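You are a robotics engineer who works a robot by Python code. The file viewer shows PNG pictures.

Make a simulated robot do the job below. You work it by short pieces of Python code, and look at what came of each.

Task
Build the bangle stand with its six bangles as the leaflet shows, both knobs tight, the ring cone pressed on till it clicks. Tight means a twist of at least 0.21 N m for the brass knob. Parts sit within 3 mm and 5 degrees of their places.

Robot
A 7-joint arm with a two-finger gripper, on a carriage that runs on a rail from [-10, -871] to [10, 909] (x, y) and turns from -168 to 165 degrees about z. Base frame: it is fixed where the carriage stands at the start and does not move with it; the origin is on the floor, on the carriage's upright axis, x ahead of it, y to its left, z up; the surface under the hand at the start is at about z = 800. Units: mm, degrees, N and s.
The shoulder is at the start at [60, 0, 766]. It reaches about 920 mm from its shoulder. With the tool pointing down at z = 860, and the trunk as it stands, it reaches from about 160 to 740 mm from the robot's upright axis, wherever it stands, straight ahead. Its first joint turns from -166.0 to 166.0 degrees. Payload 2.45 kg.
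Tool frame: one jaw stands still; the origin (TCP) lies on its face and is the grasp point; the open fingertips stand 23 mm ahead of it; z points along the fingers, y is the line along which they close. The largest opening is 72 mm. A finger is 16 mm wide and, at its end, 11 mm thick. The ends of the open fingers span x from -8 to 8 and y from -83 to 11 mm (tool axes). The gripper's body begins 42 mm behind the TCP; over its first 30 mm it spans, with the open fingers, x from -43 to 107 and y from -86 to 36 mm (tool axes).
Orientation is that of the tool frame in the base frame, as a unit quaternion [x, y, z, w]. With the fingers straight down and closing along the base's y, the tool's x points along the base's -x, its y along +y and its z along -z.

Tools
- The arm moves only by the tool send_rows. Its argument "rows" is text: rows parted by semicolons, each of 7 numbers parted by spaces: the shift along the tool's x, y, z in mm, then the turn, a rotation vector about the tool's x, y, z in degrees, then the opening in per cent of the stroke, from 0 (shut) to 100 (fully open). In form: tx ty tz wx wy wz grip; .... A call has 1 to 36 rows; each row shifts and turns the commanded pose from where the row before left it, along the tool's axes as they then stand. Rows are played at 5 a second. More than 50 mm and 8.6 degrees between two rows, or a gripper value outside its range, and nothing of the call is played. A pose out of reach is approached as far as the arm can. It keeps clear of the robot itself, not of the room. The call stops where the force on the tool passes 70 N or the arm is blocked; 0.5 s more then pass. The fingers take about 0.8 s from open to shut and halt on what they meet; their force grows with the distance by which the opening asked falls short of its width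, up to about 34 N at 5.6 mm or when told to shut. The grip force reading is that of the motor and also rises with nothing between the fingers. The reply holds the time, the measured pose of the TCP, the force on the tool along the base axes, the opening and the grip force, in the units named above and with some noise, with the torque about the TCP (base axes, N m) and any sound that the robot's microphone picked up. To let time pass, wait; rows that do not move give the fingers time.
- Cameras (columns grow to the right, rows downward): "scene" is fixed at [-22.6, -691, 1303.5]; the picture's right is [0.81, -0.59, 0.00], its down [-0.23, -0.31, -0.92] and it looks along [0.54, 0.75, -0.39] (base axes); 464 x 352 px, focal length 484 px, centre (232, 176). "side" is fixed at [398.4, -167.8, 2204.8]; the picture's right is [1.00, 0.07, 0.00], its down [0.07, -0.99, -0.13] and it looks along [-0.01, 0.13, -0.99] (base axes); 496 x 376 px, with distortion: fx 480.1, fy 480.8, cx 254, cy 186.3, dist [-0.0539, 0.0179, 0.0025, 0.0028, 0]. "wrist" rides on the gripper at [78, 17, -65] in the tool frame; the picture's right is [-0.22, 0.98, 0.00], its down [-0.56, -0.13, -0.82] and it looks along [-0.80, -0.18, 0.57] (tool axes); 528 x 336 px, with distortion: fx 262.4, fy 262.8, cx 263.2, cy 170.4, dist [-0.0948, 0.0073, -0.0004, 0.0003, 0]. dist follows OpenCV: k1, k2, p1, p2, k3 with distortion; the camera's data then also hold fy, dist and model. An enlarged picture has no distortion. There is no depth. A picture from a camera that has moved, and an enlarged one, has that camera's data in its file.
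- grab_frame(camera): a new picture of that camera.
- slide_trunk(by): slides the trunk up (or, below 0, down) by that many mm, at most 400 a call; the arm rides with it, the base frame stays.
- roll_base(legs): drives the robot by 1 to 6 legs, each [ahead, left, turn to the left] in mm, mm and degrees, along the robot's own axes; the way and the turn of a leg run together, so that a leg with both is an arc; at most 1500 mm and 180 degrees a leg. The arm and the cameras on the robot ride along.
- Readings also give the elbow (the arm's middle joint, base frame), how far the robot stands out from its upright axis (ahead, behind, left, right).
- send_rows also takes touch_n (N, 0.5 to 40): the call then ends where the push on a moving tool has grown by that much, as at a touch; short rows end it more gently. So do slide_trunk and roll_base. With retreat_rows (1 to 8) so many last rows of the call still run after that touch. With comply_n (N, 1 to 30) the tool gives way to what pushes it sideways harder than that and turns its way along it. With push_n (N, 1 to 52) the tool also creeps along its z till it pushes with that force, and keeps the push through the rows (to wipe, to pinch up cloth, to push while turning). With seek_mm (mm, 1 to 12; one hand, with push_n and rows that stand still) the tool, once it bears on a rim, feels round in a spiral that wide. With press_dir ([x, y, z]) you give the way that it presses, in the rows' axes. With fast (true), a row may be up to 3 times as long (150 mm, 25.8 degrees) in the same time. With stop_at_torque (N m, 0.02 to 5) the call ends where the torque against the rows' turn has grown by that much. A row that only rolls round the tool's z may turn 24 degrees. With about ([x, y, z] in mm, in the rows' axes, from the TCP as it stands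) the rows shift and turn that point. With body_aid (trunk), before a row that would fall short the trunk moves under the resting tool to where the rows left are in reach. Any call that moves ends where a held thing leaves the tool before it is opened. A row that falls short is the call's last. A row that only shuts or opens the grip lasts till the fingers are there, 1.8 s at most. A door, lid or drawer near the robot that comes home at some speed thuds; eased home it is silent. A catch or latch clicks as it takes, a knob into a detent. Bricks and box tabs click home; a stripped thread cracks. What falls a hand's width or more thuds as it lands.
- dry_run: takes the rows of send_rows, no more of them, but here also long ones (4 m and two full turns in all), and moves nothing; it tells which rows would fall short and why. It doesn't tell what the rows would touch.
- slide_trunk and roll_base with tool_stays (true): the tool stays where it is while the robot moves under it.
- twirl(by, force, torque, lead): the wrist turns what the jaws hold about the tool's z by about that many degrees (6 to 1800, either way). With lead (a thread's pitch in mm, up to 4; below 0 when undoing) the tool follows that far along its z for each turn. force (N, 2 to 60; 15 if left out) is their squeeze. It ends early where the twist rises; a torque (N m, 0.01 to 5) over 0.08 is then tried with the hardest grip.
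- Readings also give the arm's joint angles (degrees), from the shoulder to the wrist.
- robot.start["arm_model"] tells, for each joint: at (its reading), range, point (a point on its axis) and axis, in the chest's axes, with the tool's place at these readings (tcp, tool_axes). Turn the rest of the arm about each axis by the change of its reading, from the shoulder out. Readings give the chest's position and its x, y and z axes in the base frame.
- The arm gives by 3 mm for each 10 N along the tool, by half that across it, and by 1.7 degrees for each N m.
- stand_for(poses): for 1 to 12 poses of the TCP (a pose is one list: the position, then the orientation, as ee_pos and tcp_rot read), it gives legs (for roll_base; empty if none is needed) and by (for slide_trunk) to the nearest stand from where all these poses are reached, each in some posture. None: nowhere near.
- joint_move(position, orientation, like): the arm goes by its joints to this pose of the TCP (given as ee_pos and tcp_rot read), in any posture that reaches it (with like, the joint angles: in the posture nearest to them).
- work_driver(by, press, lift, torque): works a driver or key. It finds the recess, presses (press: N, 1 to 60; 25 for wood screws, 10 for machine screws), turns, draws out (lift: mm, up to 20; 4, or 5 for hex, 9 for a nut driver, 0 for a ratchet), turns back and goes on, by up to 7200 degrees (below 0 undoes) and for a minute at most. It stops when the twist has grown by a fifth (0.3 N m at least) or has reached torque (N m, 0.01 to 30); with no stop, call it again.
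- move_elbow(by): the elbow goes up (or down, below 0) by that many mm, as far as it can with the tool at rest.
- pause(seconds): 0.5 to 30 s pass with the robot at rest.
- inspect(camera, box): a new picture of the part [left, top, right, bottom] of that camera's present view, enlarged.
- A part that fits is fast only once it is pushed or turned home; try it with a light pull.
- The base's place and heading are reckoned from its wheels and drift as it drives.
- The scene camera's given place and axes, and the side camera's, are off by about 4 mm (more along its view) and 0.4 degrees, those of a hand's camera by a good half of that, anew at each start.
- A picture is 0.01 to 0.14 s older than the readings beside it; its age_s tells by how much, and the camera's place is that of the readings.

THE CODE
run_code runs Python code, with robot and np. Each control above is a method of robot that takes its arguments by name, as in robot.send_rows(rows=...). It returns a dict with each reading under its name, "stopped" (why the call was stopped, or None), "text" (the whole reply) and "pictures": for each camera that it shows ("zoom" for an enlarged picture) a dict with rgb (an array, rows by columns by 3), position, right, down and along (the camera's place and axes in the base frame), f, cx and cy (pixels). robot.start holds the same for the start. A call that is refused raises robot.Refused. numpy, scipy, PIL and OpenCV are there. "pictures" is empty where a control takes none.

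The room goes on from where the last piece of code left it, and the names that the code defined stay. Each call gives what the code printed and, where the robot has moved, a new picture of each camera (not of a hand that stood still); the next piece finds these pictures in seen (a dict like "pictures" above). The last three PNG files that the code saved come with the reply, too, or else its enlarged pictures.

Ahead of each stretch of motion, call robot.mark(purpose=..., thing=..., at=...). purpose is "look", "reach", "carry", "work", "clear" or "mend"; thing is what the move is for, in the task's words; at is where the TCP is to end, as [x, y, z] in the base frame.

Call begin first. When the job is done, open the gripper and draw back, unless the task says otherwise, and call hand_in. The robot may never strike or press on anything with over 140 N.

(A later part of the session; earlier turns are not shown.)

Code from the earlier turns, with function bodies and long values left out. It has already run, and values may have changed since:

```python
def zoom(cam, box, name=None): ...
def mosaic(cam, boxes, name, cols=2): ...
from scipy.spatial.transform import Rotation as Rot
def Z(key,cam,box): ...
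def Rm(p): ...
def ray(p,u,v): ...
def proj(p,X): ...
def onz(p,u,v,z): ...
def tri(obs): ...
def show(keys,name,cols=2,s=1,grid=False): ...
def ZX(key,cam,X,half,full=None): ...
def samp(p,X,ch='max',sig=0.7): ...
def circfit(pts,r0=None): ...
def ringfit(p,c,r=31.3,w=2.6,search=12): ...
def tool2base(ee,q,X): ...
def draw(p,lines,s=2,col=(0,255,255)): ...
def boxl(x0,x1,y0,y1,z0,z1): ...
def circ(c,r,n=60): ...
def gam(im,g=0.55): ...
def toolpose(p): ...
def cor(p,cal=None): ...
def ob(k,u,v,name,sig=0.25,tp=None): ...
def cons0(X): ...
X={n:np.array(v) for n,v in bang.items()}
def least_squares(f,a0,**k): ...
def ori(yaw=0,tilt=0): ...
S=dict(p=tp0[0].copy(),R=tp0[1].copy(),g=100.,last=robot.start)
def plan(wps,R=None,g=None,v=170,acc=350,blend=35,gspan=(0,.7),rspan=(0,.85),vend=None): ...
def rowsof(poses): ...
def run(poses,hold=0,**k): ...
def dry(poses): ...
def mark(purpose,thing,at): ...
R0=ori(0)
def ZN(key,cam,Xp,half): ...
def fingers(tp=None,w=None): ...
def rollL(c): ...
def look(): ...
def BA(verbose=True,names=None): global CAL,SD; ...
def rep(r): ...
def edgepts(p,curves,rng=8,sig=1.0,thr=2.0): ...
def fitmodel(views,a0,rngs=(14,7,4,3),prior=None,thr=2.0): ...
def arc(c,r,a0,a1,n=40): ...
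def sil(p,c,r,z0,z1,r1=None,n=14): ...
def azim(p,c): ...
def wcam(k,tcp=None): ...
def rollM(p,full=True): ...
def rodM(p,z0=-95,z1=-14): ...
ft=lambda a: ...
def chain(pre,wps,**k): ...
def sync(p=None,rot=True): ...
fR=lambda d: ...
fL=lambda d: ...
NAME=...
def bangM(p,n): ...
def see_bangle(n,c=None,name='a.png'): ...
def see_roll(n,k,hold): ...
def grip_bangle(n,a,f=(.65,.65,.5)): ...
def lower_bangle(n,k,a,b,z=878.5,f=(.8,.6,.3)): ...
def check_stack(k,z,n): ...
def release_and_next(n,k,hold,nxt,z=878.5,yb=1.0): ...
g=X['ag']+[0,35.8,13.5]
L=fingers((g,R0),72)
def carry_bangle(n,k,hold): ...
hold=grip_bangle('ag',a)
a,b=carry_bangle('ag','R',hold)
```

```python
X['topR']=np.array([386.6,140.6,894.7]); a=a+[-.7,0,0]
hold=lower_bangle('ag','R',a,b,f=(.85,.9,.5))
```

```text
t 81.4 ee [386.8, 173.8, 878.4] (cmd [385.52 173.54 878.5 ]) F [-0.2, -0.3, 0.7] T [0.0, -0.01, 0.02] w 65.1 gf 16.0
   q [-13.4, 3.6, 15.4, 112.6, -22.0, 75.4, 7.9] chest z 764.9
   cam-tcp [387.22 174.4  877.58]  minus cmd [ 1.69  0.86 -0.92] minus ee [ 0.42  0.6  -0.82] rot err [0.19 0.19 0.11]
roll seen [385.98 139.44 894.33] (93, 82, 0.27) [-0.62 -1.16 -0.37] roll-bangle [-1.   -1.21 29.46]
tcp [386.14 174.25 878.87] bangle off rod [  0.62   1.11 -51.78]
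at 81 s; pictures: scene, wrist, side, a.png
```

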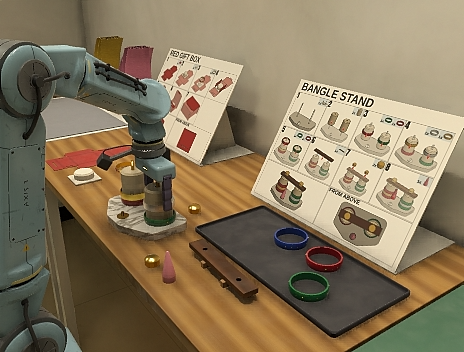

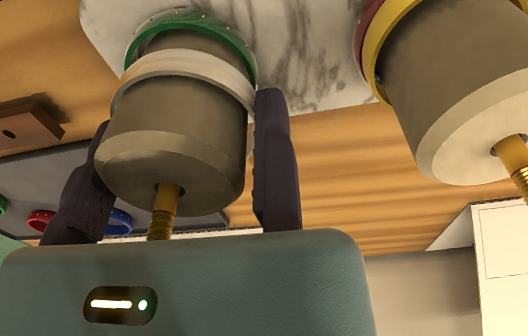

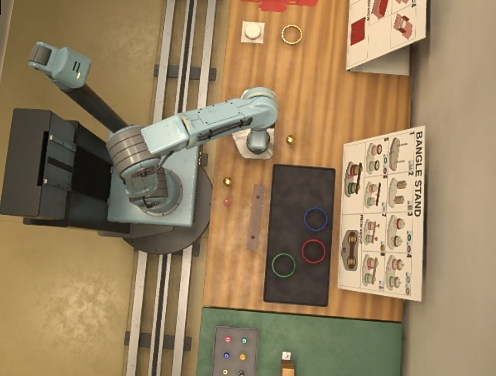

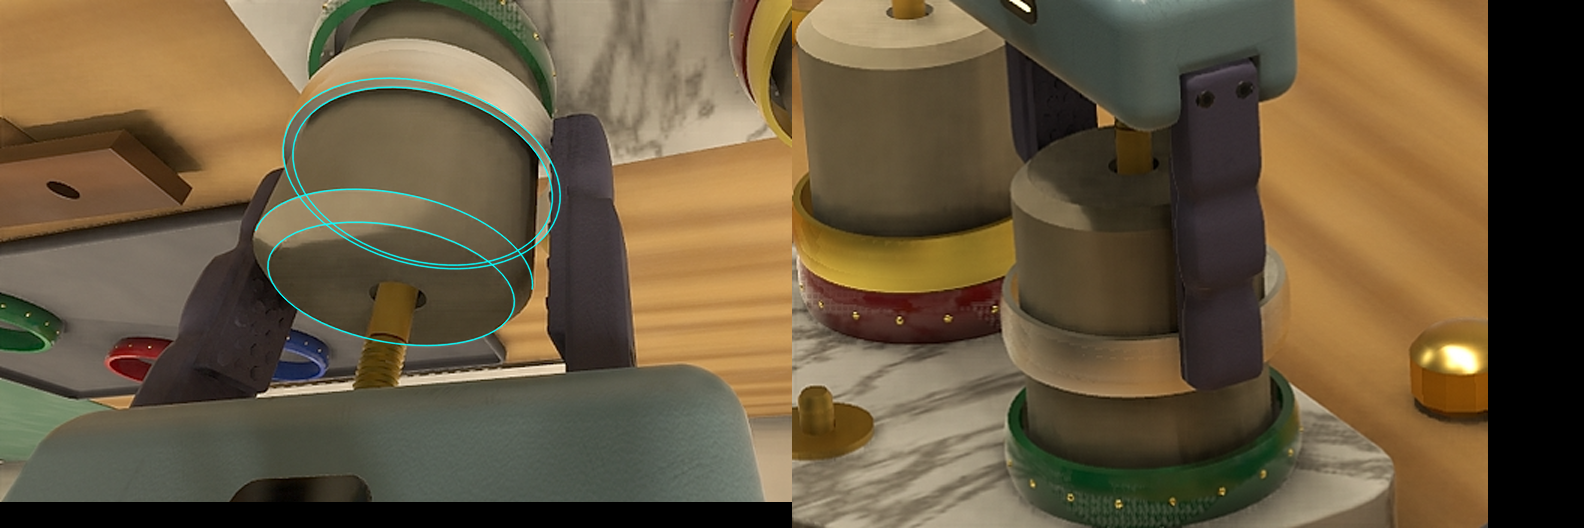

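```python
release_and_next('ag','R',hold,'r2')
a=see_bangle('r2'); check_stack('R',847.5,'ag')
show(['owb','oc1','oc2'],'a.png')
```

```text
t 83.4 ee [384.8, 177.1, 936.1] (cmd [386.14 176.05 935.  ]) F [0.3, 0.1, -0.5] T [-0.01, -0.01, 0.02] w 72.0 gf 0.1
   q [-13.4, 1.5, 15.4, 104.8, -25.9, 87.8, 3.1] chest z 764.9
t 86.7 ee [565.8, -129.3, 855.0] (cmd [ 565.74 -128.26  853.42]) F [0.5, -0.4, 0.1] T [-0.04, -0.01, -0.04] w 72.0 gf 0.1
   q [14.5, 25.1, 0.2, 86.0, -23.3, 81.7, -37.7] chest z 764.9
   cam-tcp [ 565.27 -129.44  853.75]  minus cmd [-0.47 -1.18  0.33] minus ee [-0.53 -0.14 -1.25] rot err [0.2  0.14 0.08]
r2 seen [ 565.9  -163.31  817.12] (156, 154, 0.01) minus expected [ 0.16  0.75 -0.31] rel [  0.16 -35.05 -36.31]
placed ag [388.27 140.5  847.52] (200, 174, 0.21) off rod axis [ 1.28 -0.2   0.02]
at 87 s; pictures: scene, wrist, side, a.png
```

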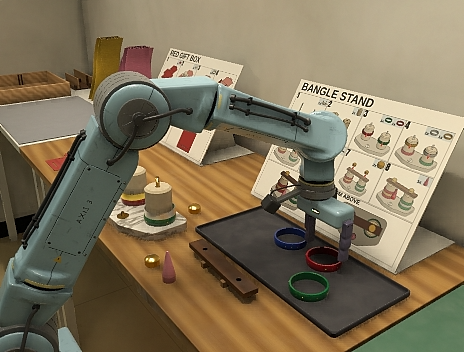

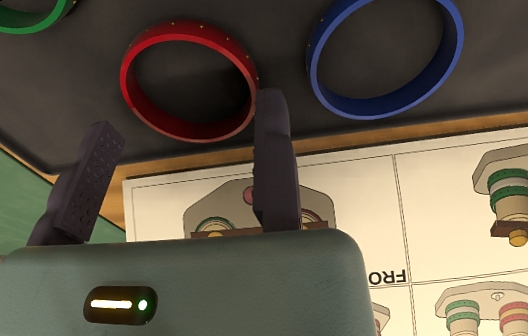

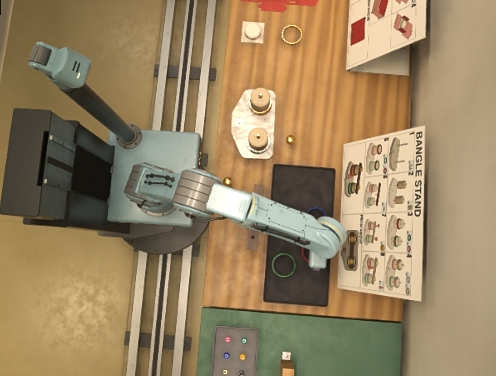

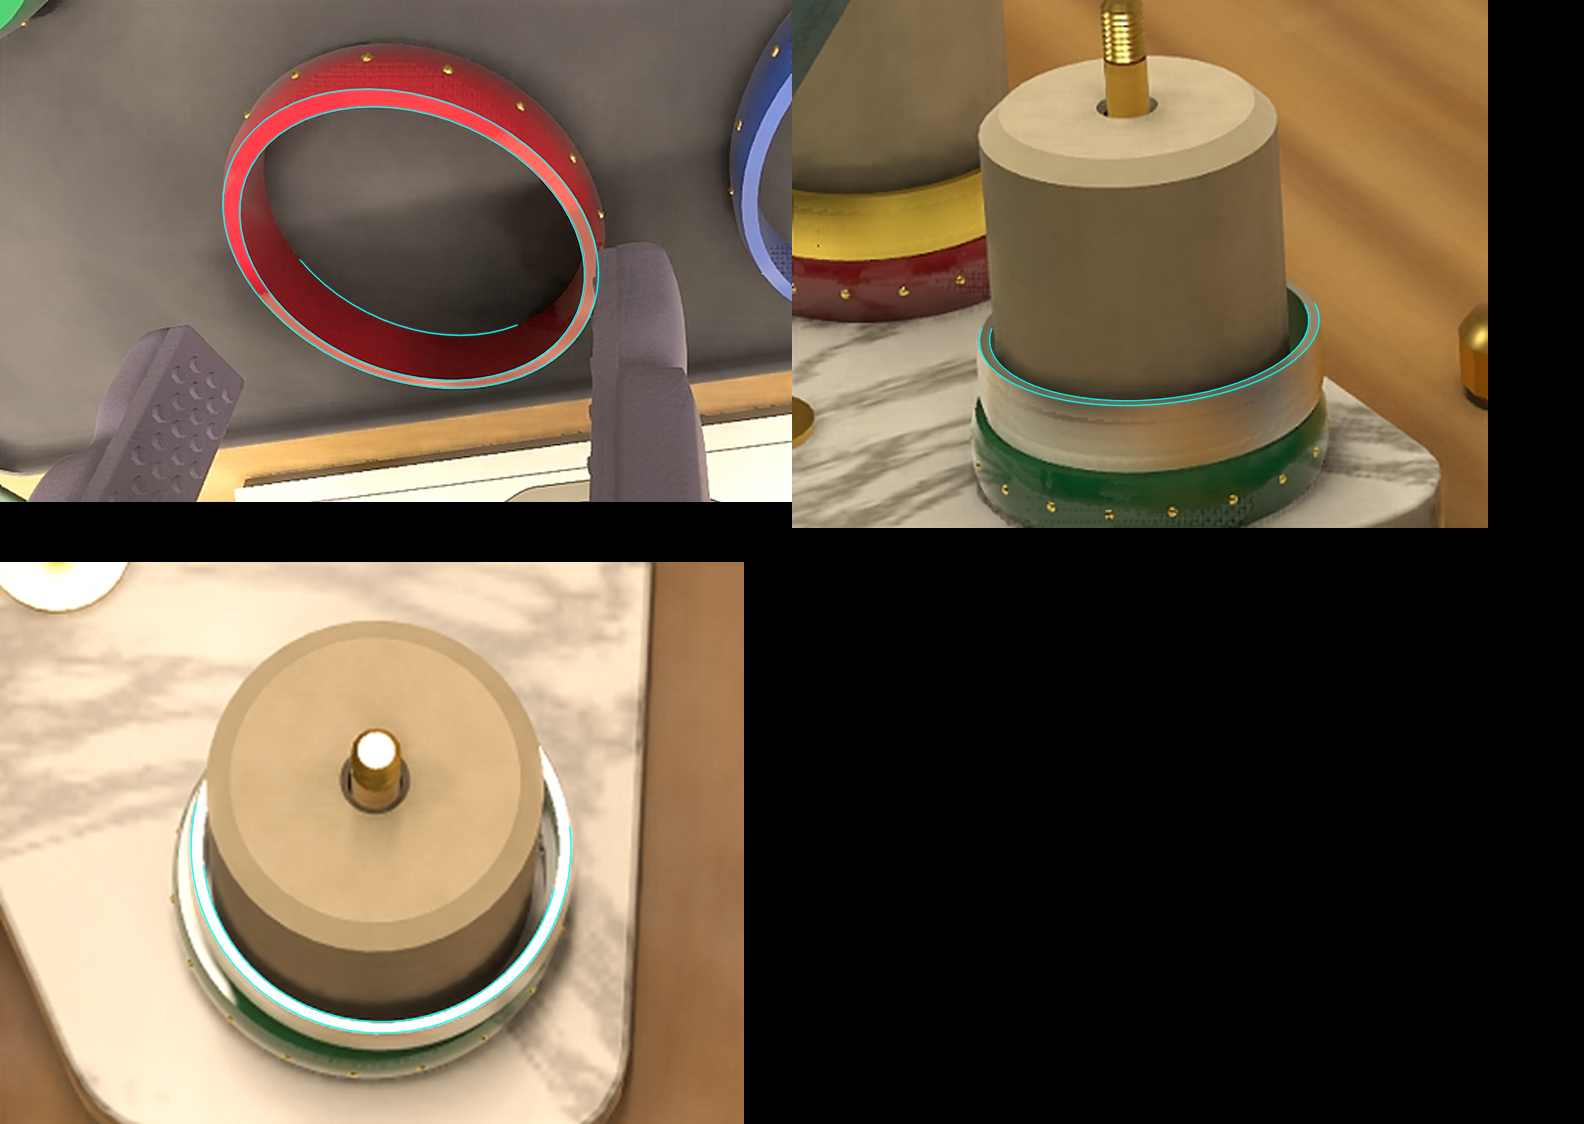

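```python
X['topR']=np.array([386.9,140.6,894.7])
def carry_bangle(n,k,hold):
    S['p']=X[n]-hold+[1,.5,0]
    t=X['top'+k]-hold+[0,0,14+8]; p0=S['p'].copy(); zc=966
    mark('carry',NAME[n],[t[0],t[1],878.5])
    d=(t-p0)*[1,1,0]; L=np.linalg.norm(d); u=d/L
    s=max(25,min(L-75,(100-p0[1])/u[1]))
    w2=p0+u*s; w2[2]=zc
    ps=plan([p0+[0,0,60],w2,[t[0],t[1],zc],t],R=R0,v=200,acc=250,blend=[35,50,28]); print(len(ps))
    r=run(ps); look()
    return see_roll(n,k,hold)
hold=grip_bangle('r2',a)
a,b=carry_bangle('r2','L',hold)
```

```text
t 88.6 ee [566.4, -128.9, 831.3] (cmd [ 565.74 -130.26  830.92]) F [-0.4, 0.2, 0.5] T [0.03, -0.02, 0.0] w 66.6 gf 18.3
   q [14.6, 26.1, 0.2, 88.7, -21.7, 77.1, -36.1] chest z 764.9
   cam-tcp [ 565.61 -129.68  829.92]  minus cmd [-0.13  0.58 -1.  ] minus ee [-0.79 -0.78 -1.38] rot err [0.19 0.01 0.06]
r2 seen [ 566.07 -164.01  817.66] (152, 148, 0.02) minus expected [0.33 0.05 0.24] rel [  0.33 -33.75 -13.26]
18
t 92.7 ee [383.7, 291.4, 930.9] (cmd [385.09 290.   929.99]) F [-0.8, -0.1, 0.2] T [-0.01, -0.02, -0.01] w 66.6 gf 18.3
   q [-25.6, 11.2, 19.6, 94.0, -30.2, 89.9, 19.2] chest z 764.9
   cam-tcp [384.45 291.07 930.95]  minus cmd [-0.64  1.07  0.96] minus ee [ 0.75 -0.33  0.05] rot err [0.16 0.14 0.05]
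r2 seen [385.44 256.21 916.68] (152, 147, 0.01) minus expected [ 0.02 -0.49 -0.05] rel [  0.35 -33.79 -13.31]
roll seen [386.07 254.71 893.59] (247, 205, 0.26) [ 0.65 -1.99 -1.14] roll-bangle [  0.64  -1.5  -23.09]
at 93 s; pictures: scene, wrist, side, a.png
```

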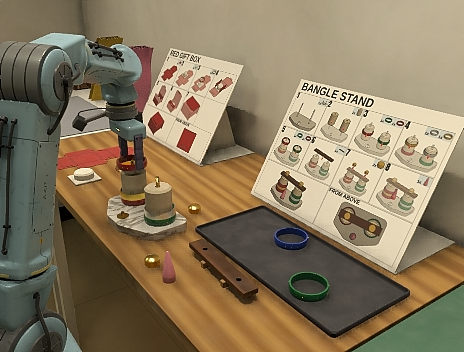

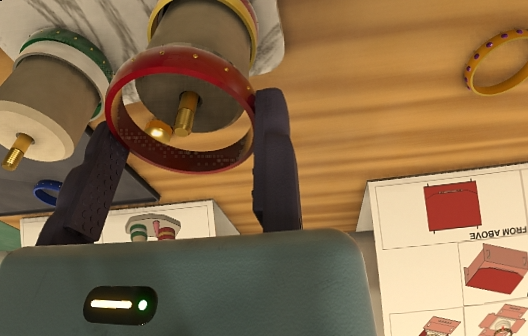

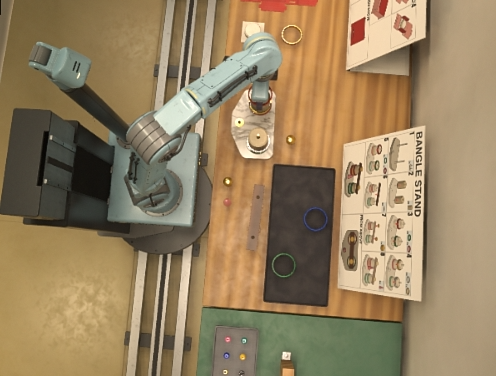

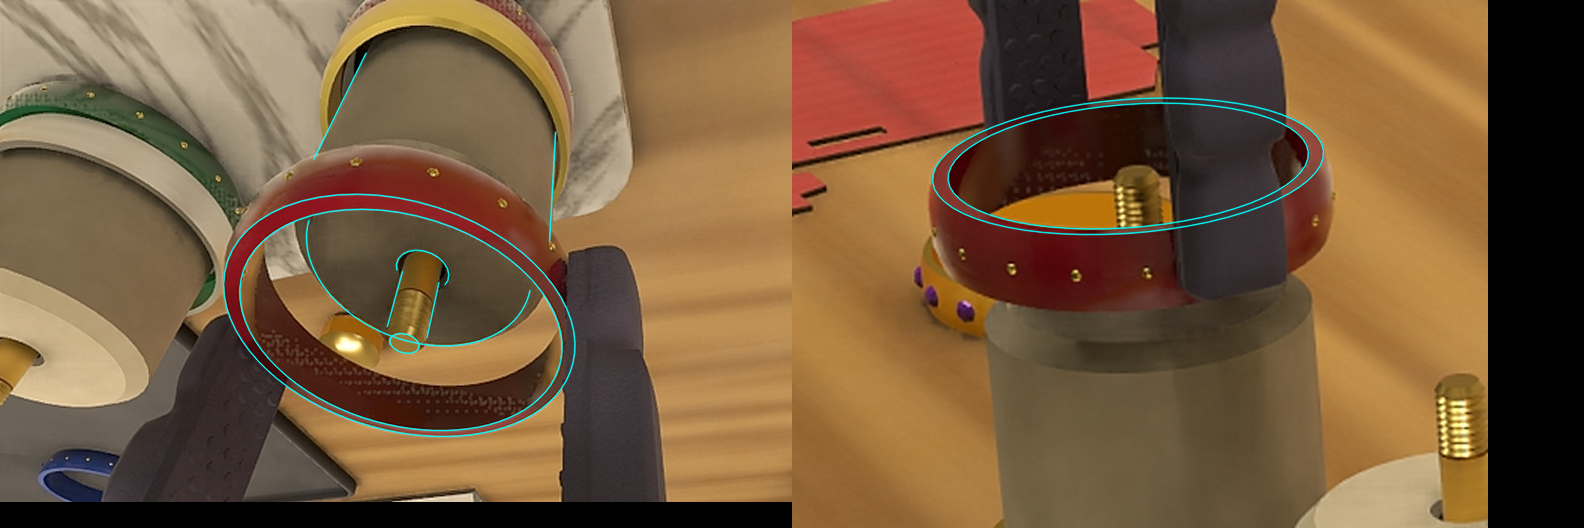

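```python
hold=lower_bangle('r2','L',a,b,f=(.7,.6,.5))
off=S['p']+hold-X['rodL']
assert S['last']['stopped'] is None and np.linalg.norm(off[:2])<2.3 and 876<S['p'][2]<883
release_and_next('r2','L',hold,'g2',yb=.7)
a=see_bangle('g2'); check_stack('L',861.5,'r2')
show(['owb','oc1','oc2'],'b.png')
```

```text
t 95.5 ee [385.0, 290.6, 881.7] (cmd [384.85 290.47 878.5 ]) F [0.4, 0.7, -0.4] T [-0.01, 0.0, 0.02] w 66.6 gf 18.3
   q [-25.6, 12.7, 19.4, 101.1, -26.8, 79.0, 23.8] chest z 764.9
   cam-tcp [384.93 290.5  879.93]  minus cmd [0.08 0.03 1.43] minus ee [-0.07 -0.1  -1.77] rot err [0.16 0.01 0.14]
roll seen [386.32 256.27 892.83] (99, 83, 0.25) [ 0.9  -0.43 -1.9 ] roll-bangle [ 1.12 -0.41 27.64]
tcp [383.95 290.45 880.4 ] bangle off rod [ -0.9    0.38 -49.93]
t 97.9 ee [385.9, 291.8, 933.1] (cmd [384.85 292.57 935.  ]) F [-0.6, 0.3, 0.4] T [0.03, -0.02, -0.01] w 72.0 gf 0.0
   q [-25.7, 11.3, 19.4, 93.4, -30.5, 90.5, 18.8] chest z 764.9
t 101.6 ee [484.4, -175.2, 851.3] (cmd [ 483.03 -173.25  853.45]) F [0.8, -0.2, 0.7] T [0.0, 0.03, -0.01] w 72.0 gf 0.0
   q [17.8, 16.7, -5.9, 100.1, -18.9, 74.9, -45.4] chest z 764.9
   cam-tcp [ 484.19 -175.19  850.84]  minus cmd [ 1.15 -1.94 -2.61] minus ee [-0.21  0.01 -0.46] rot err [0.28 0.2  0.05]
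g2 seen [ 482.79 -207.09  820.55] (153, 150, 0.01) minus expected [-0.24  1.96  3.1 ] rel [ -0.24 -33.84 -32.9 ]
placed r2 [385.26 256.68 861.52] (200, 190, 0.0) off rod axis [ 0.06 -0.04  0.02]
at 102 s; pictures: scene, wrist, side, a.png, b.png
```

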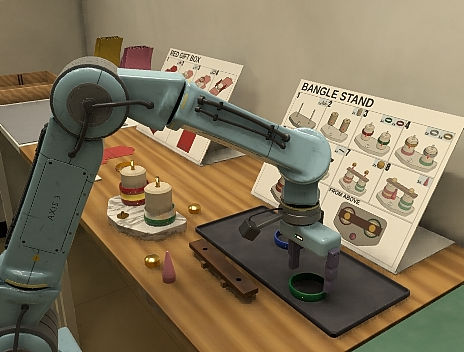

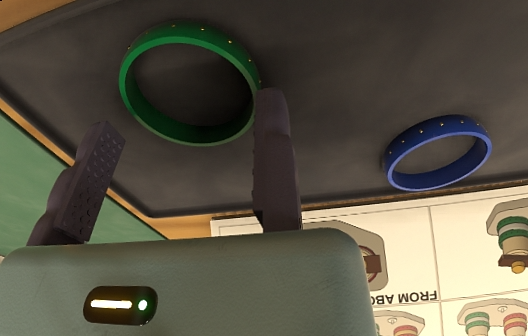

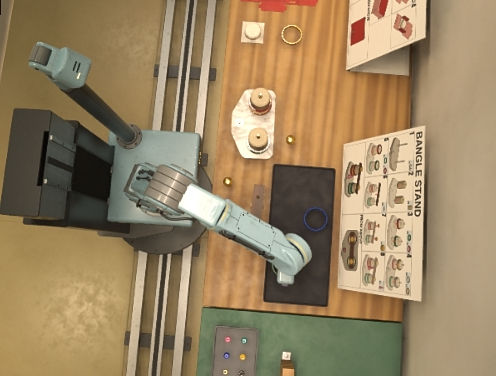

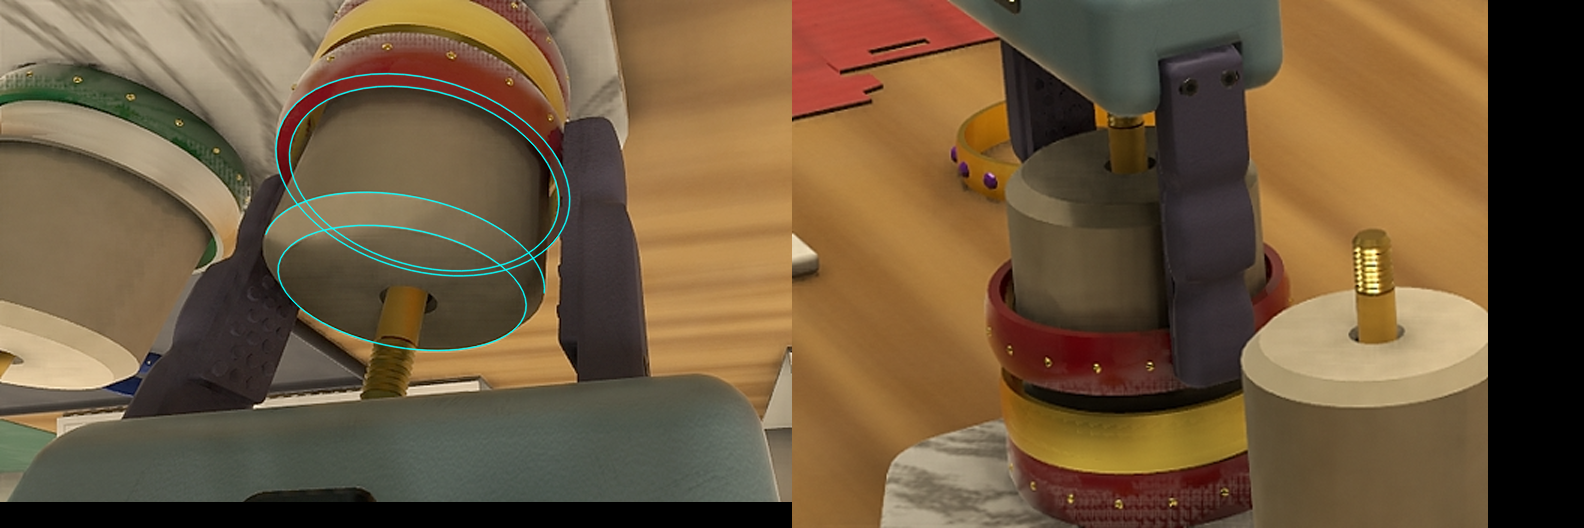

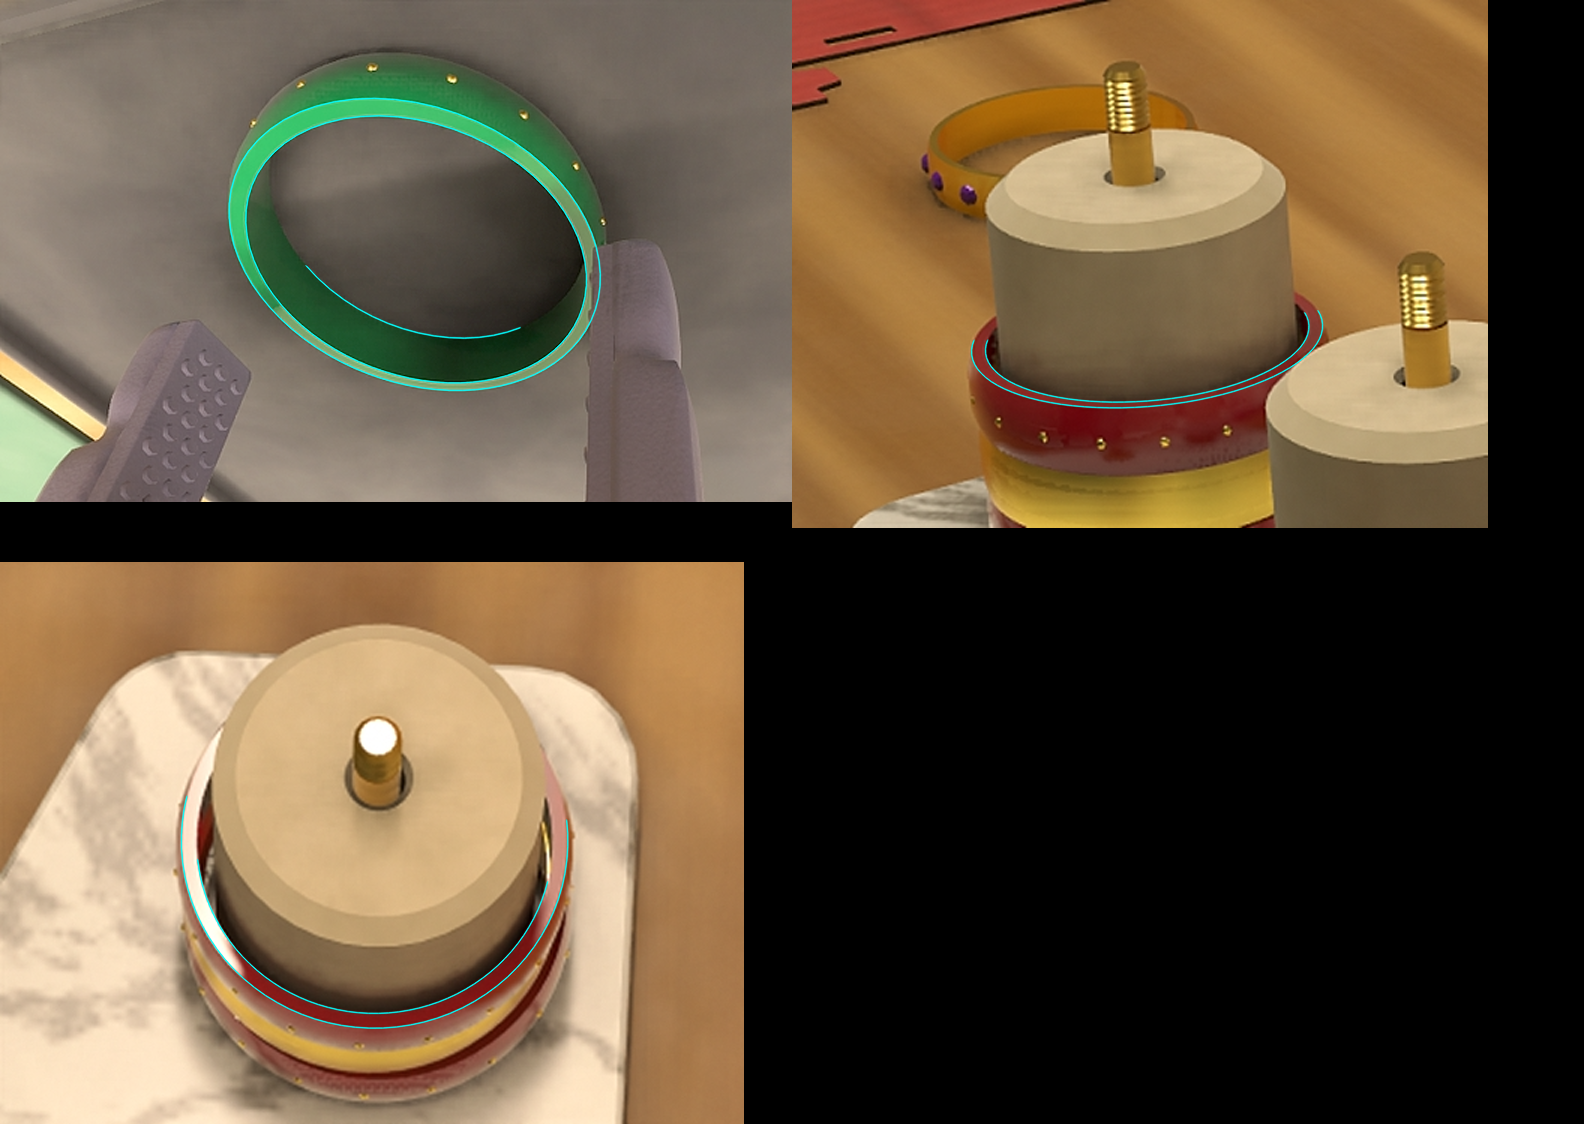

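```python
hold=grip_bangle('g2',a,f=(.65,.7,.7))
a,b=carry_bangle('g2','R',hold)
```

```text
t 103.4 ee [483.0, -175.6, 831.1] (cmd [ 483.03 -175.25  830.95]) F [-1.0, 0.5, 0.2] T [0.03, 0.0, -0.01] w 66.9 gf 18.0
   q [17.7, 17.6, -5.9, 102.4, -17.5, 70.9, -44.1] chest z 764.9
   cam-tcp [ 484.44 -173.95  831.76]  minus cmd [1.4  1.3  0.81] minus ee [1.44 1.65 0.66] rot err [0.09 0.08 0.1 ]
g2 seen [ 483.05 -208.98  817.45] (152, 148, 0.01) minus expected [ 0.01  0.07 -0.  ] rel [  0.01 -33.73 -13.5 ]
16
t 107.0 ee [387.6, 175.9, 930.9] (cmd [386.89 173.88 930.2 ]) F [-0.2, 0.1, -0.5] T [0.0, -0.03, 0.02] w 66.9 gf 17.2
   q [-11.8, 1.8, 16.8, 105.5, -25.6, 86.5, 3.5] chest z 764.9
   cam-tcp [387.57 175.68 929.12]  minus cmd [ 0.68  1.8  -1.09] minus ee [-0.03 -0.22 -1.78] rot err [0.09 0.04 0.04]
g2 seen [386.88 140.21 916.75] (152, 145, 0.01) minus expected [-0.02 -0.39  0.05] rel [ -0.01 -33.67 -13.45]
roll seen [387.1  138.59 895.61] (245, 201, 0.3) [ 0.2  -2.01  0.91] roll-bangle [  0.22  -1.63 -21.14]
at 107 s; pictures: scene, wrist, side, a.png
```

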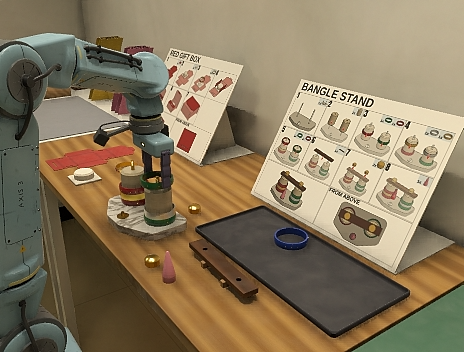

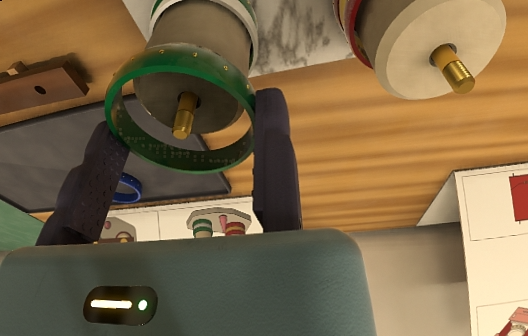

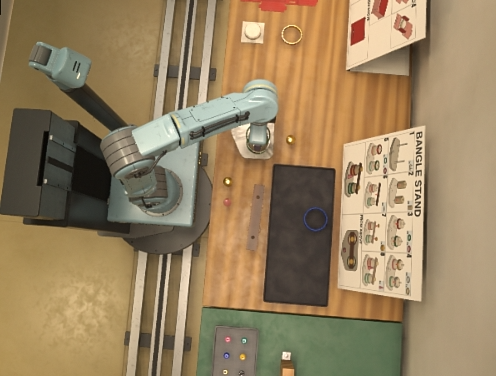

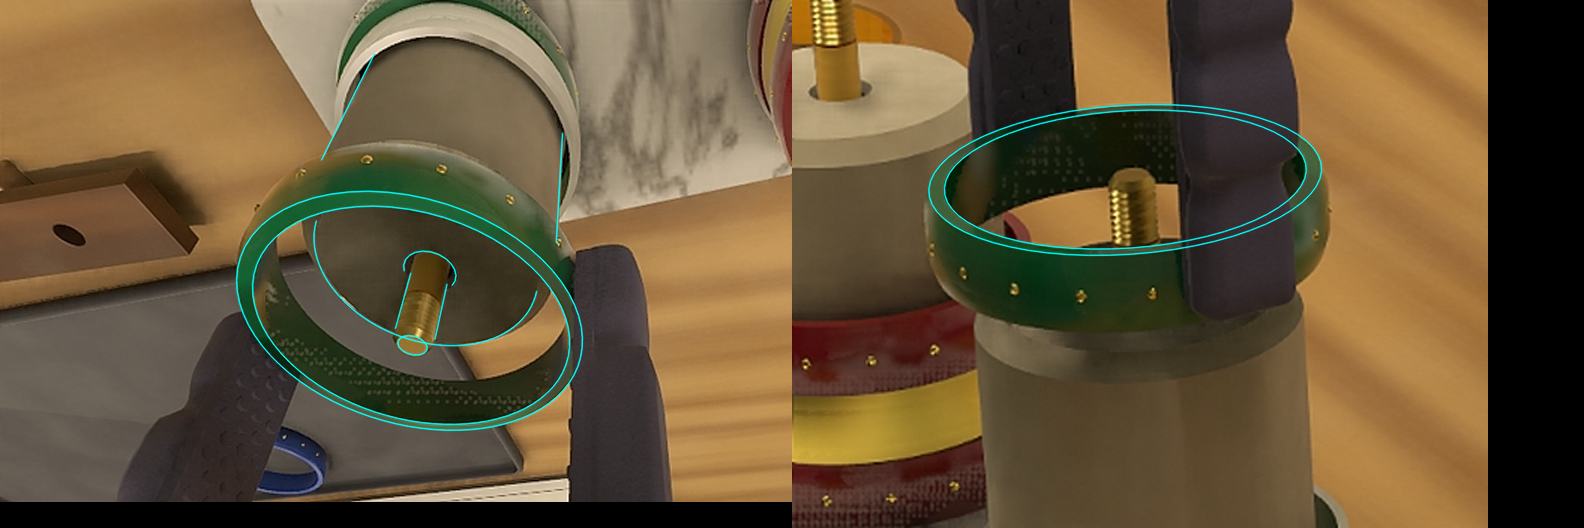

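```python
hold=lower_bangle('g2','R',a,b,f=(.7,.6,.5))
bc=(X['barL']+X['barR'])/2; ang=np.degrees(np.arctan2(*(X['barL']-X['barR'])[1::-1]))
def seg(a,b,n=20): return np.array(a,float)+np.linspace(0,1,n)[:,None]*(np.array(b,float)-np.array(a,float))
def barM(a,Lh=94,Wh=15,rh=5,tilt=(0,0)):
    R=Rot.from_euler('z',a[3],degrees=True).as_matrix()@Rot.from_euler('xy',tilt,degrees=True).as_matrix()
    C=[circ([58,0,0],rh,24),circ([-58,0,0],rh,24),seg([-Lh+2,Wh,0],[Lh-2,Wh,0],50),seg([-Lh+2,-Wh,0],[Lh-2,-Wh,0],50),seg([Lh,-Wh+2,0],[Lh,Wh-2,0],12),seg([-Lh,-Wh+2,0],[-Lh,Wh-2,0],12)]
    return [c@R.T+a[:3] for c in C]
ZN('tb1','side',X['barL'],48);ZN('tb2','side',X['barR'],48);ZN('sb1','scene',X['barL'],36);ZN('sb2','scene',X['barR'],36)
fn=lambda a:barM(a[:4],a[4],a[5],a[6])
BAR,q=fitmodel([(cor(k),fn) for k in('tb1','tb2','sb1','sb2')],[*bc,ang,94,15,5],rngs=(6,3,3)); print(BAR,q)
show([draw(cor(k),fn(BAR)+barM(BAR[:4]-[0,0,10,0],BAR[4],BAR[5])[2:],1.3) for k in('tb1','tb2','sb1','sb2')],'b.png')
```

```text
t 109.9 ee [387.4, 175.2, 880.5] (cmd [387.   174.32 878.5 ]) F [-0.1, 1.0, 0.2] T [-0.01, 0.0, 0.02] w 66.9 gf 18.1
   q [-12.1, 3.8, 16.9, 112.4, -22.3, 75.4, 8.2] chest z 764.9
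   cam-tcp [387.84 174.82 878.6 ]  minus cmd [0.85 0.5  0.1 ] minus ee [ 0.44 -0.38 -1.9 ] rot err [0.05 0.06 0.03]
roll seen [386.48 139.22 894.16] (88, 77, 0.27) [-0.42 -1.38 -0.54] roll-bangle [-0.51 -1.44 29.11]
tcp [387.42 175.26 879.04] bangle off rod [  0.42   1.33 -51.43]
[393.2  -78.21 821.48  86.49  94.47  14.95   4.89] (340, 286, 0.24)
at 110 s; pictures: scene, wrist, side, a.png, b.png
```

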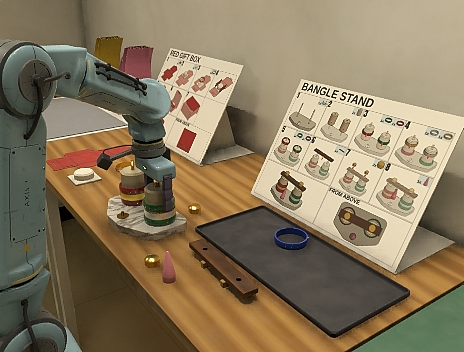

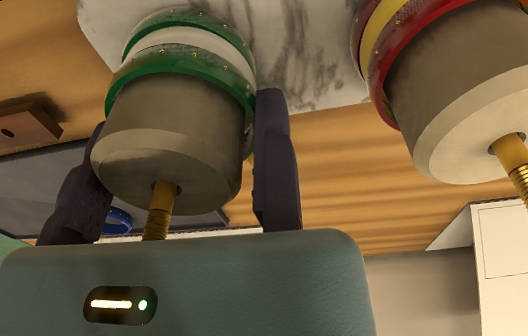

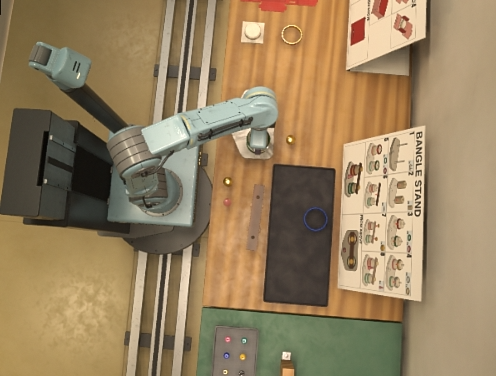

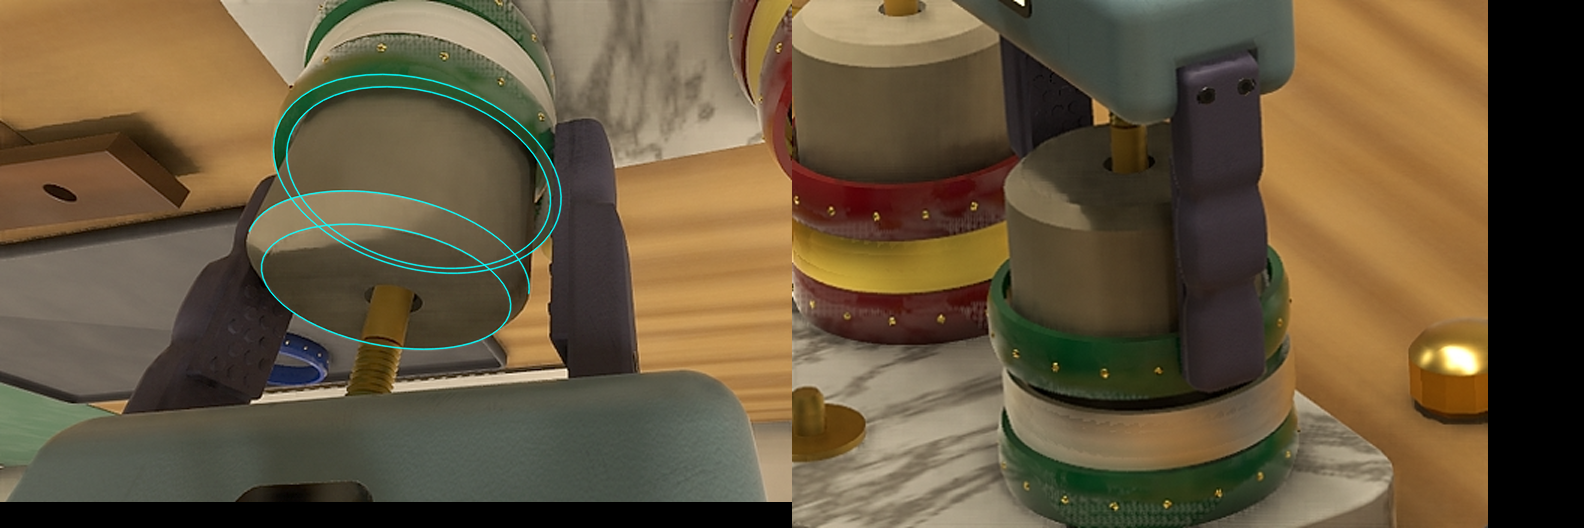

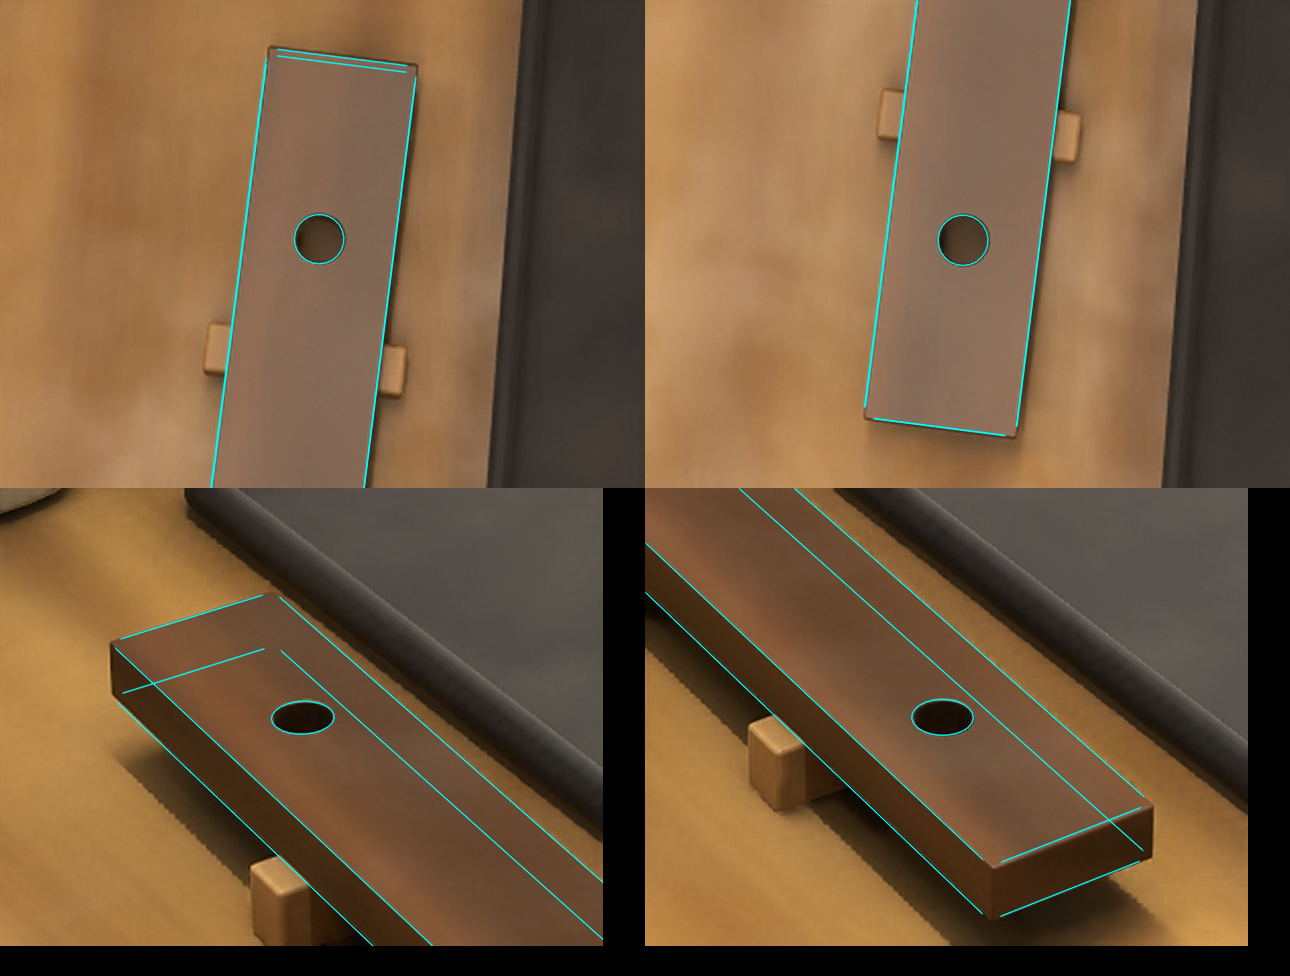

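```python
t=S['p'].copy(); up=np.r_[t[0],t[1]+1.5,945]
mark('clear',NAME['g2'],up)
run(chain([(t,R0,100),(t+[0,.5,0],R0,100),(t+[0,1.3,1],R0,100)],[up],v=150))
RB=ori(BAR[3]); yb=RB[:,1]; gB=BAR[:3]+14.8*yb+[0,0,11.5]; h=gB+4*yb+[0,0,24]
mark('reach','bar',gB)
ps=plan([up+[0,-12,25],h+[0,20,80],h],R=RB,g=55,gspan=(.2,1),rspan=(.06,.85),v=180,acc=260,blend=[20,55]); dry(ps)
r=run(ps,hold=1); look()
check_stack('R',861.5,'g2')
ZN('wbar','wrist',BAR[:3]+[0,15,0],55); p=wcam('wbar',S['p'])
fb=lambda a:barM(a,*BAR[4:])
a,q=fitmodel([(p,fb)],BAR[:4],rngs=(16,8,4,3)); print(a,q,a-BAR[:4])
show([gam(draw(p,fb(a),1.5),.7),'oc1','oc2'],'a.png')
```

```text
t 112.2 ee [388.2, 176.2, 947.7] (cmd [387.42 176.76 945.  ]) F [0.5, 0.2, -0.4] T [0.01, -0.03, -0.01] w 71.7 gf 0.0
   q [-11.9, 1.6, 16.7, 102.7, -27.1, 90.4, 1.9] chest z 764.9
23 every row is in reach
t 117.0 ee [375.8, -79.2, 857.1] (cmd [374.43 -77.05 856.98]) F [0.2, 0.1, 0.1] T [-0.02, 0.01, 0.0] w 40.1 gf 0.1
   q [2.1, -1.6, -11.7, 122.6, -19.3, 69.5, -119.3] chest z 764.9
   cam-tcp [375.81 -78.26 855.97]  minus cmd [ 1.38 -1.21 -1.01] minus ee [ 0.01  0.94 -1.13] rot err [ 0.16  0.09 -0.  ]
placed g2 [388.36 140.64 861.39] (200, 192, 0.16) off rod axis [ 1.37 -0.07 -0.11]
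[394.06 -75.78 821.62  86.69] (77, 68, 0.07) [0.87 2.43 0.13 0.2 ]
at 117 s; pictures: scene, wrist, side, a.png
```

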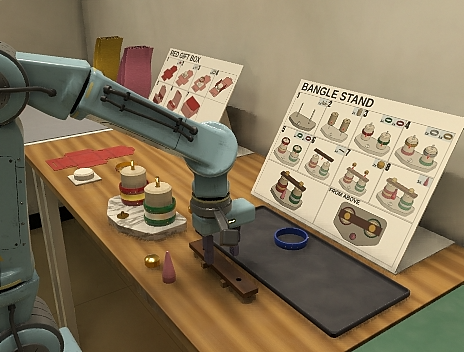

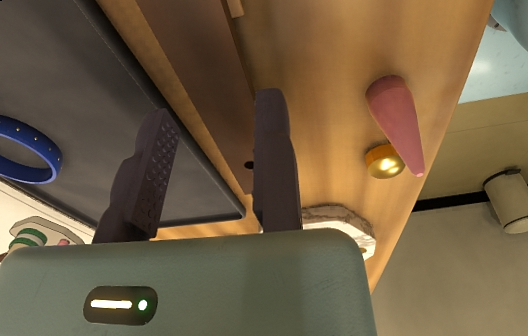

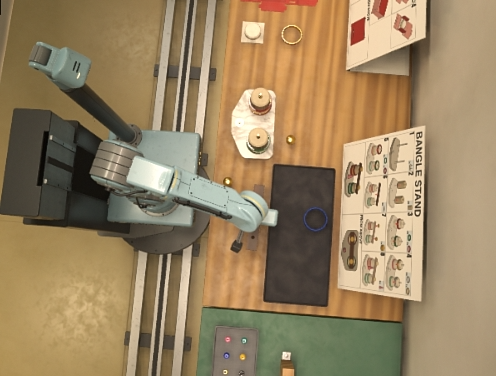

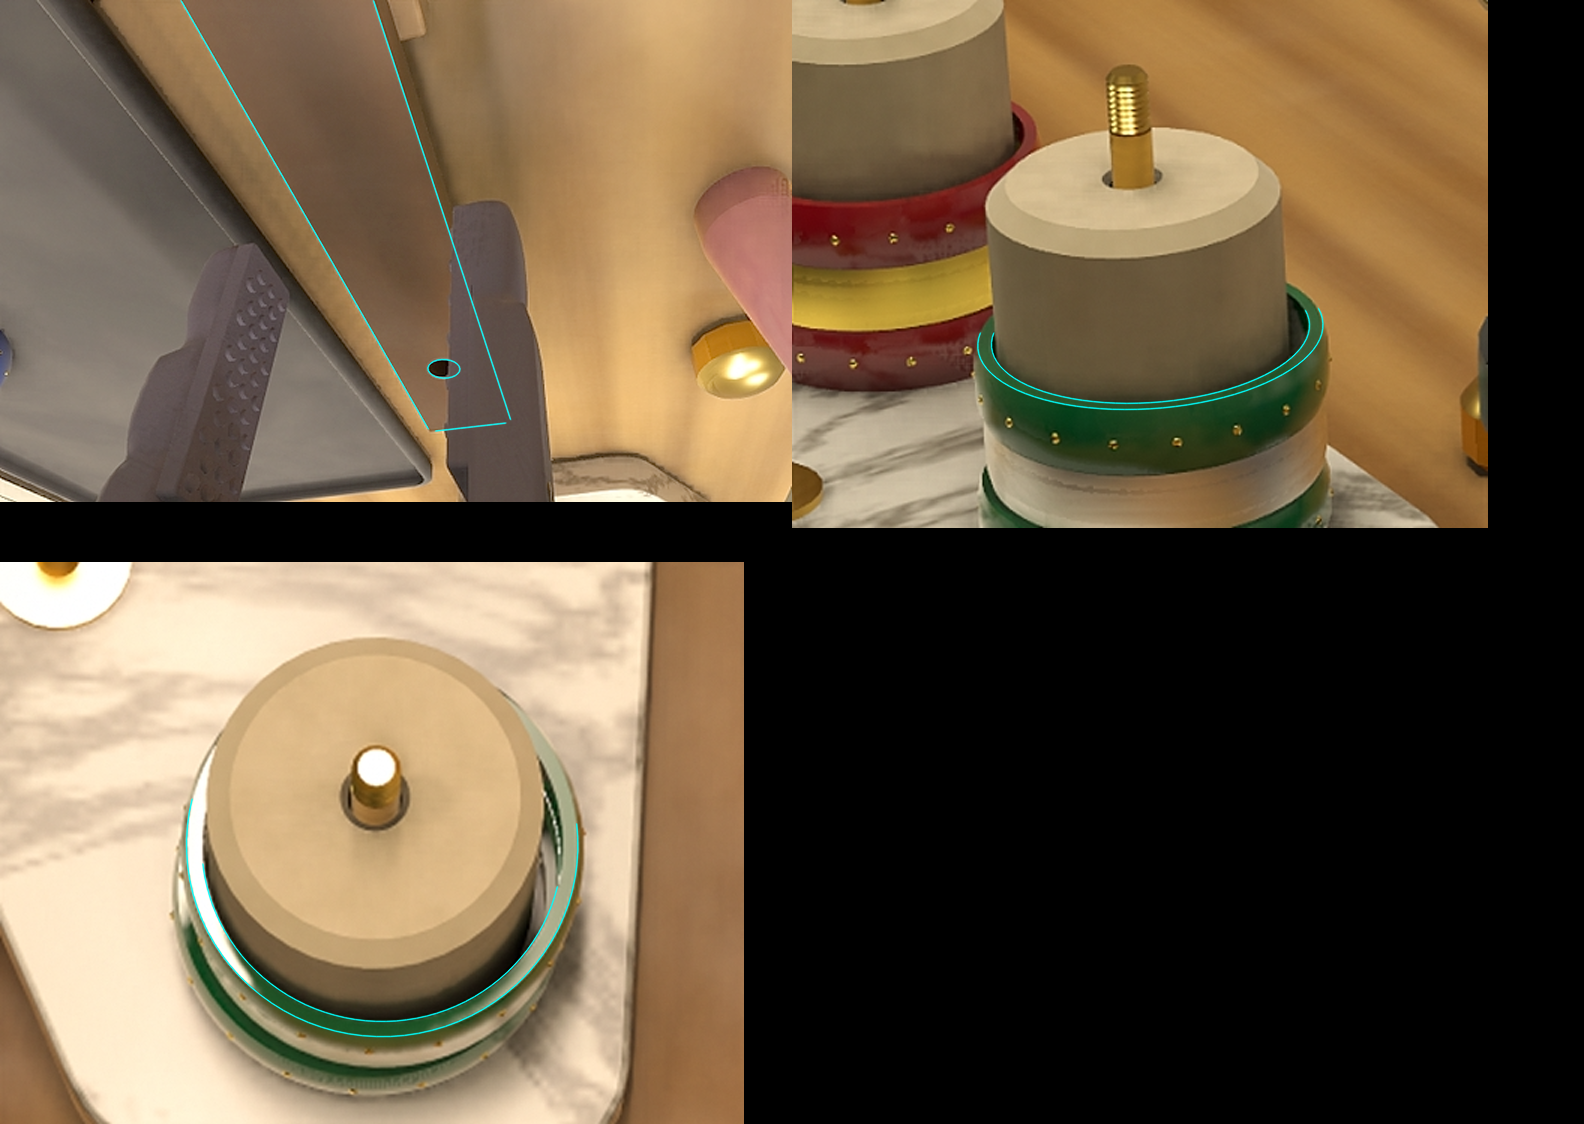

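```python
S['p']=S['p']-np.array([0.1,1.7,.3])
ps=plan([gB+3*yb+[0,0,10],gB+2*yb],v=45,acc=140,blend=4)
ps+=[(gB+.8*yb,RB,0),(gB,RB,0),(gB,RB,0)]
r=run(ps,hold=1); look()
ZN('wbar','wrist',BAR[:3]+[0,15,0],55); p=wcam('wbar',S['p'])
a,q=fitmodel([(p,fb)],BAR[:4],rngs=(16,8,4,3)); print(a,q,a-BAR[:4])
ZN('tb1','side',X['barL'],48);ZN('tb2','side',X['barR'],48);ZN('sb1','scene',X['barL']-[0,25,0],45);ZN('sb2','scene',X['barR'],36)
b,q=fitmodel([(cor(k),fb) for k in('tb1','tb2','sb1','sb2')],BAR[:4],rngs=(6,3,3)); print(b,q,b-BAR[:4])
show([gam(draw(p,fb(a),1.3),.7)]+[draw(cor(k),fb(b),1.3) for k in('tb2','sb1','sb2')],'a.png')
```

```text
t 118.9 ee [378.6, -76.0, 832.0] (cmd [378.42 -77.3  832.98]) F [1.0, -0.5, 0.6] T [-0.03, -0.04, -0.01] w 28.4 gf 33.6
   q [2.1, 0.6, -11.6, 124.9, -17.0, 64.0, -117.7] chest z 764.9
   STOP: None  {'mean force': [-0.25, -0.08, 0.1]}
   cam-tcp [379.1  -74.82 830.94]  minus cmd [ 0.68  2.48 -2.05] minus ee [ 0.5   1.18 -1.06] rot err [0.24 0.21 0.12]
[393.07 -77.5  822.05  86.74] (65, 60, 0.05) [-0.12  0.71  0.57  0.25]
[392.59 -77.22 821.31  86.5 ] (285, 230, 0.42) [-0.61  0.99 -0.17  0.01]
at 119 s; pictures: scene, wrist, side, a.png
```

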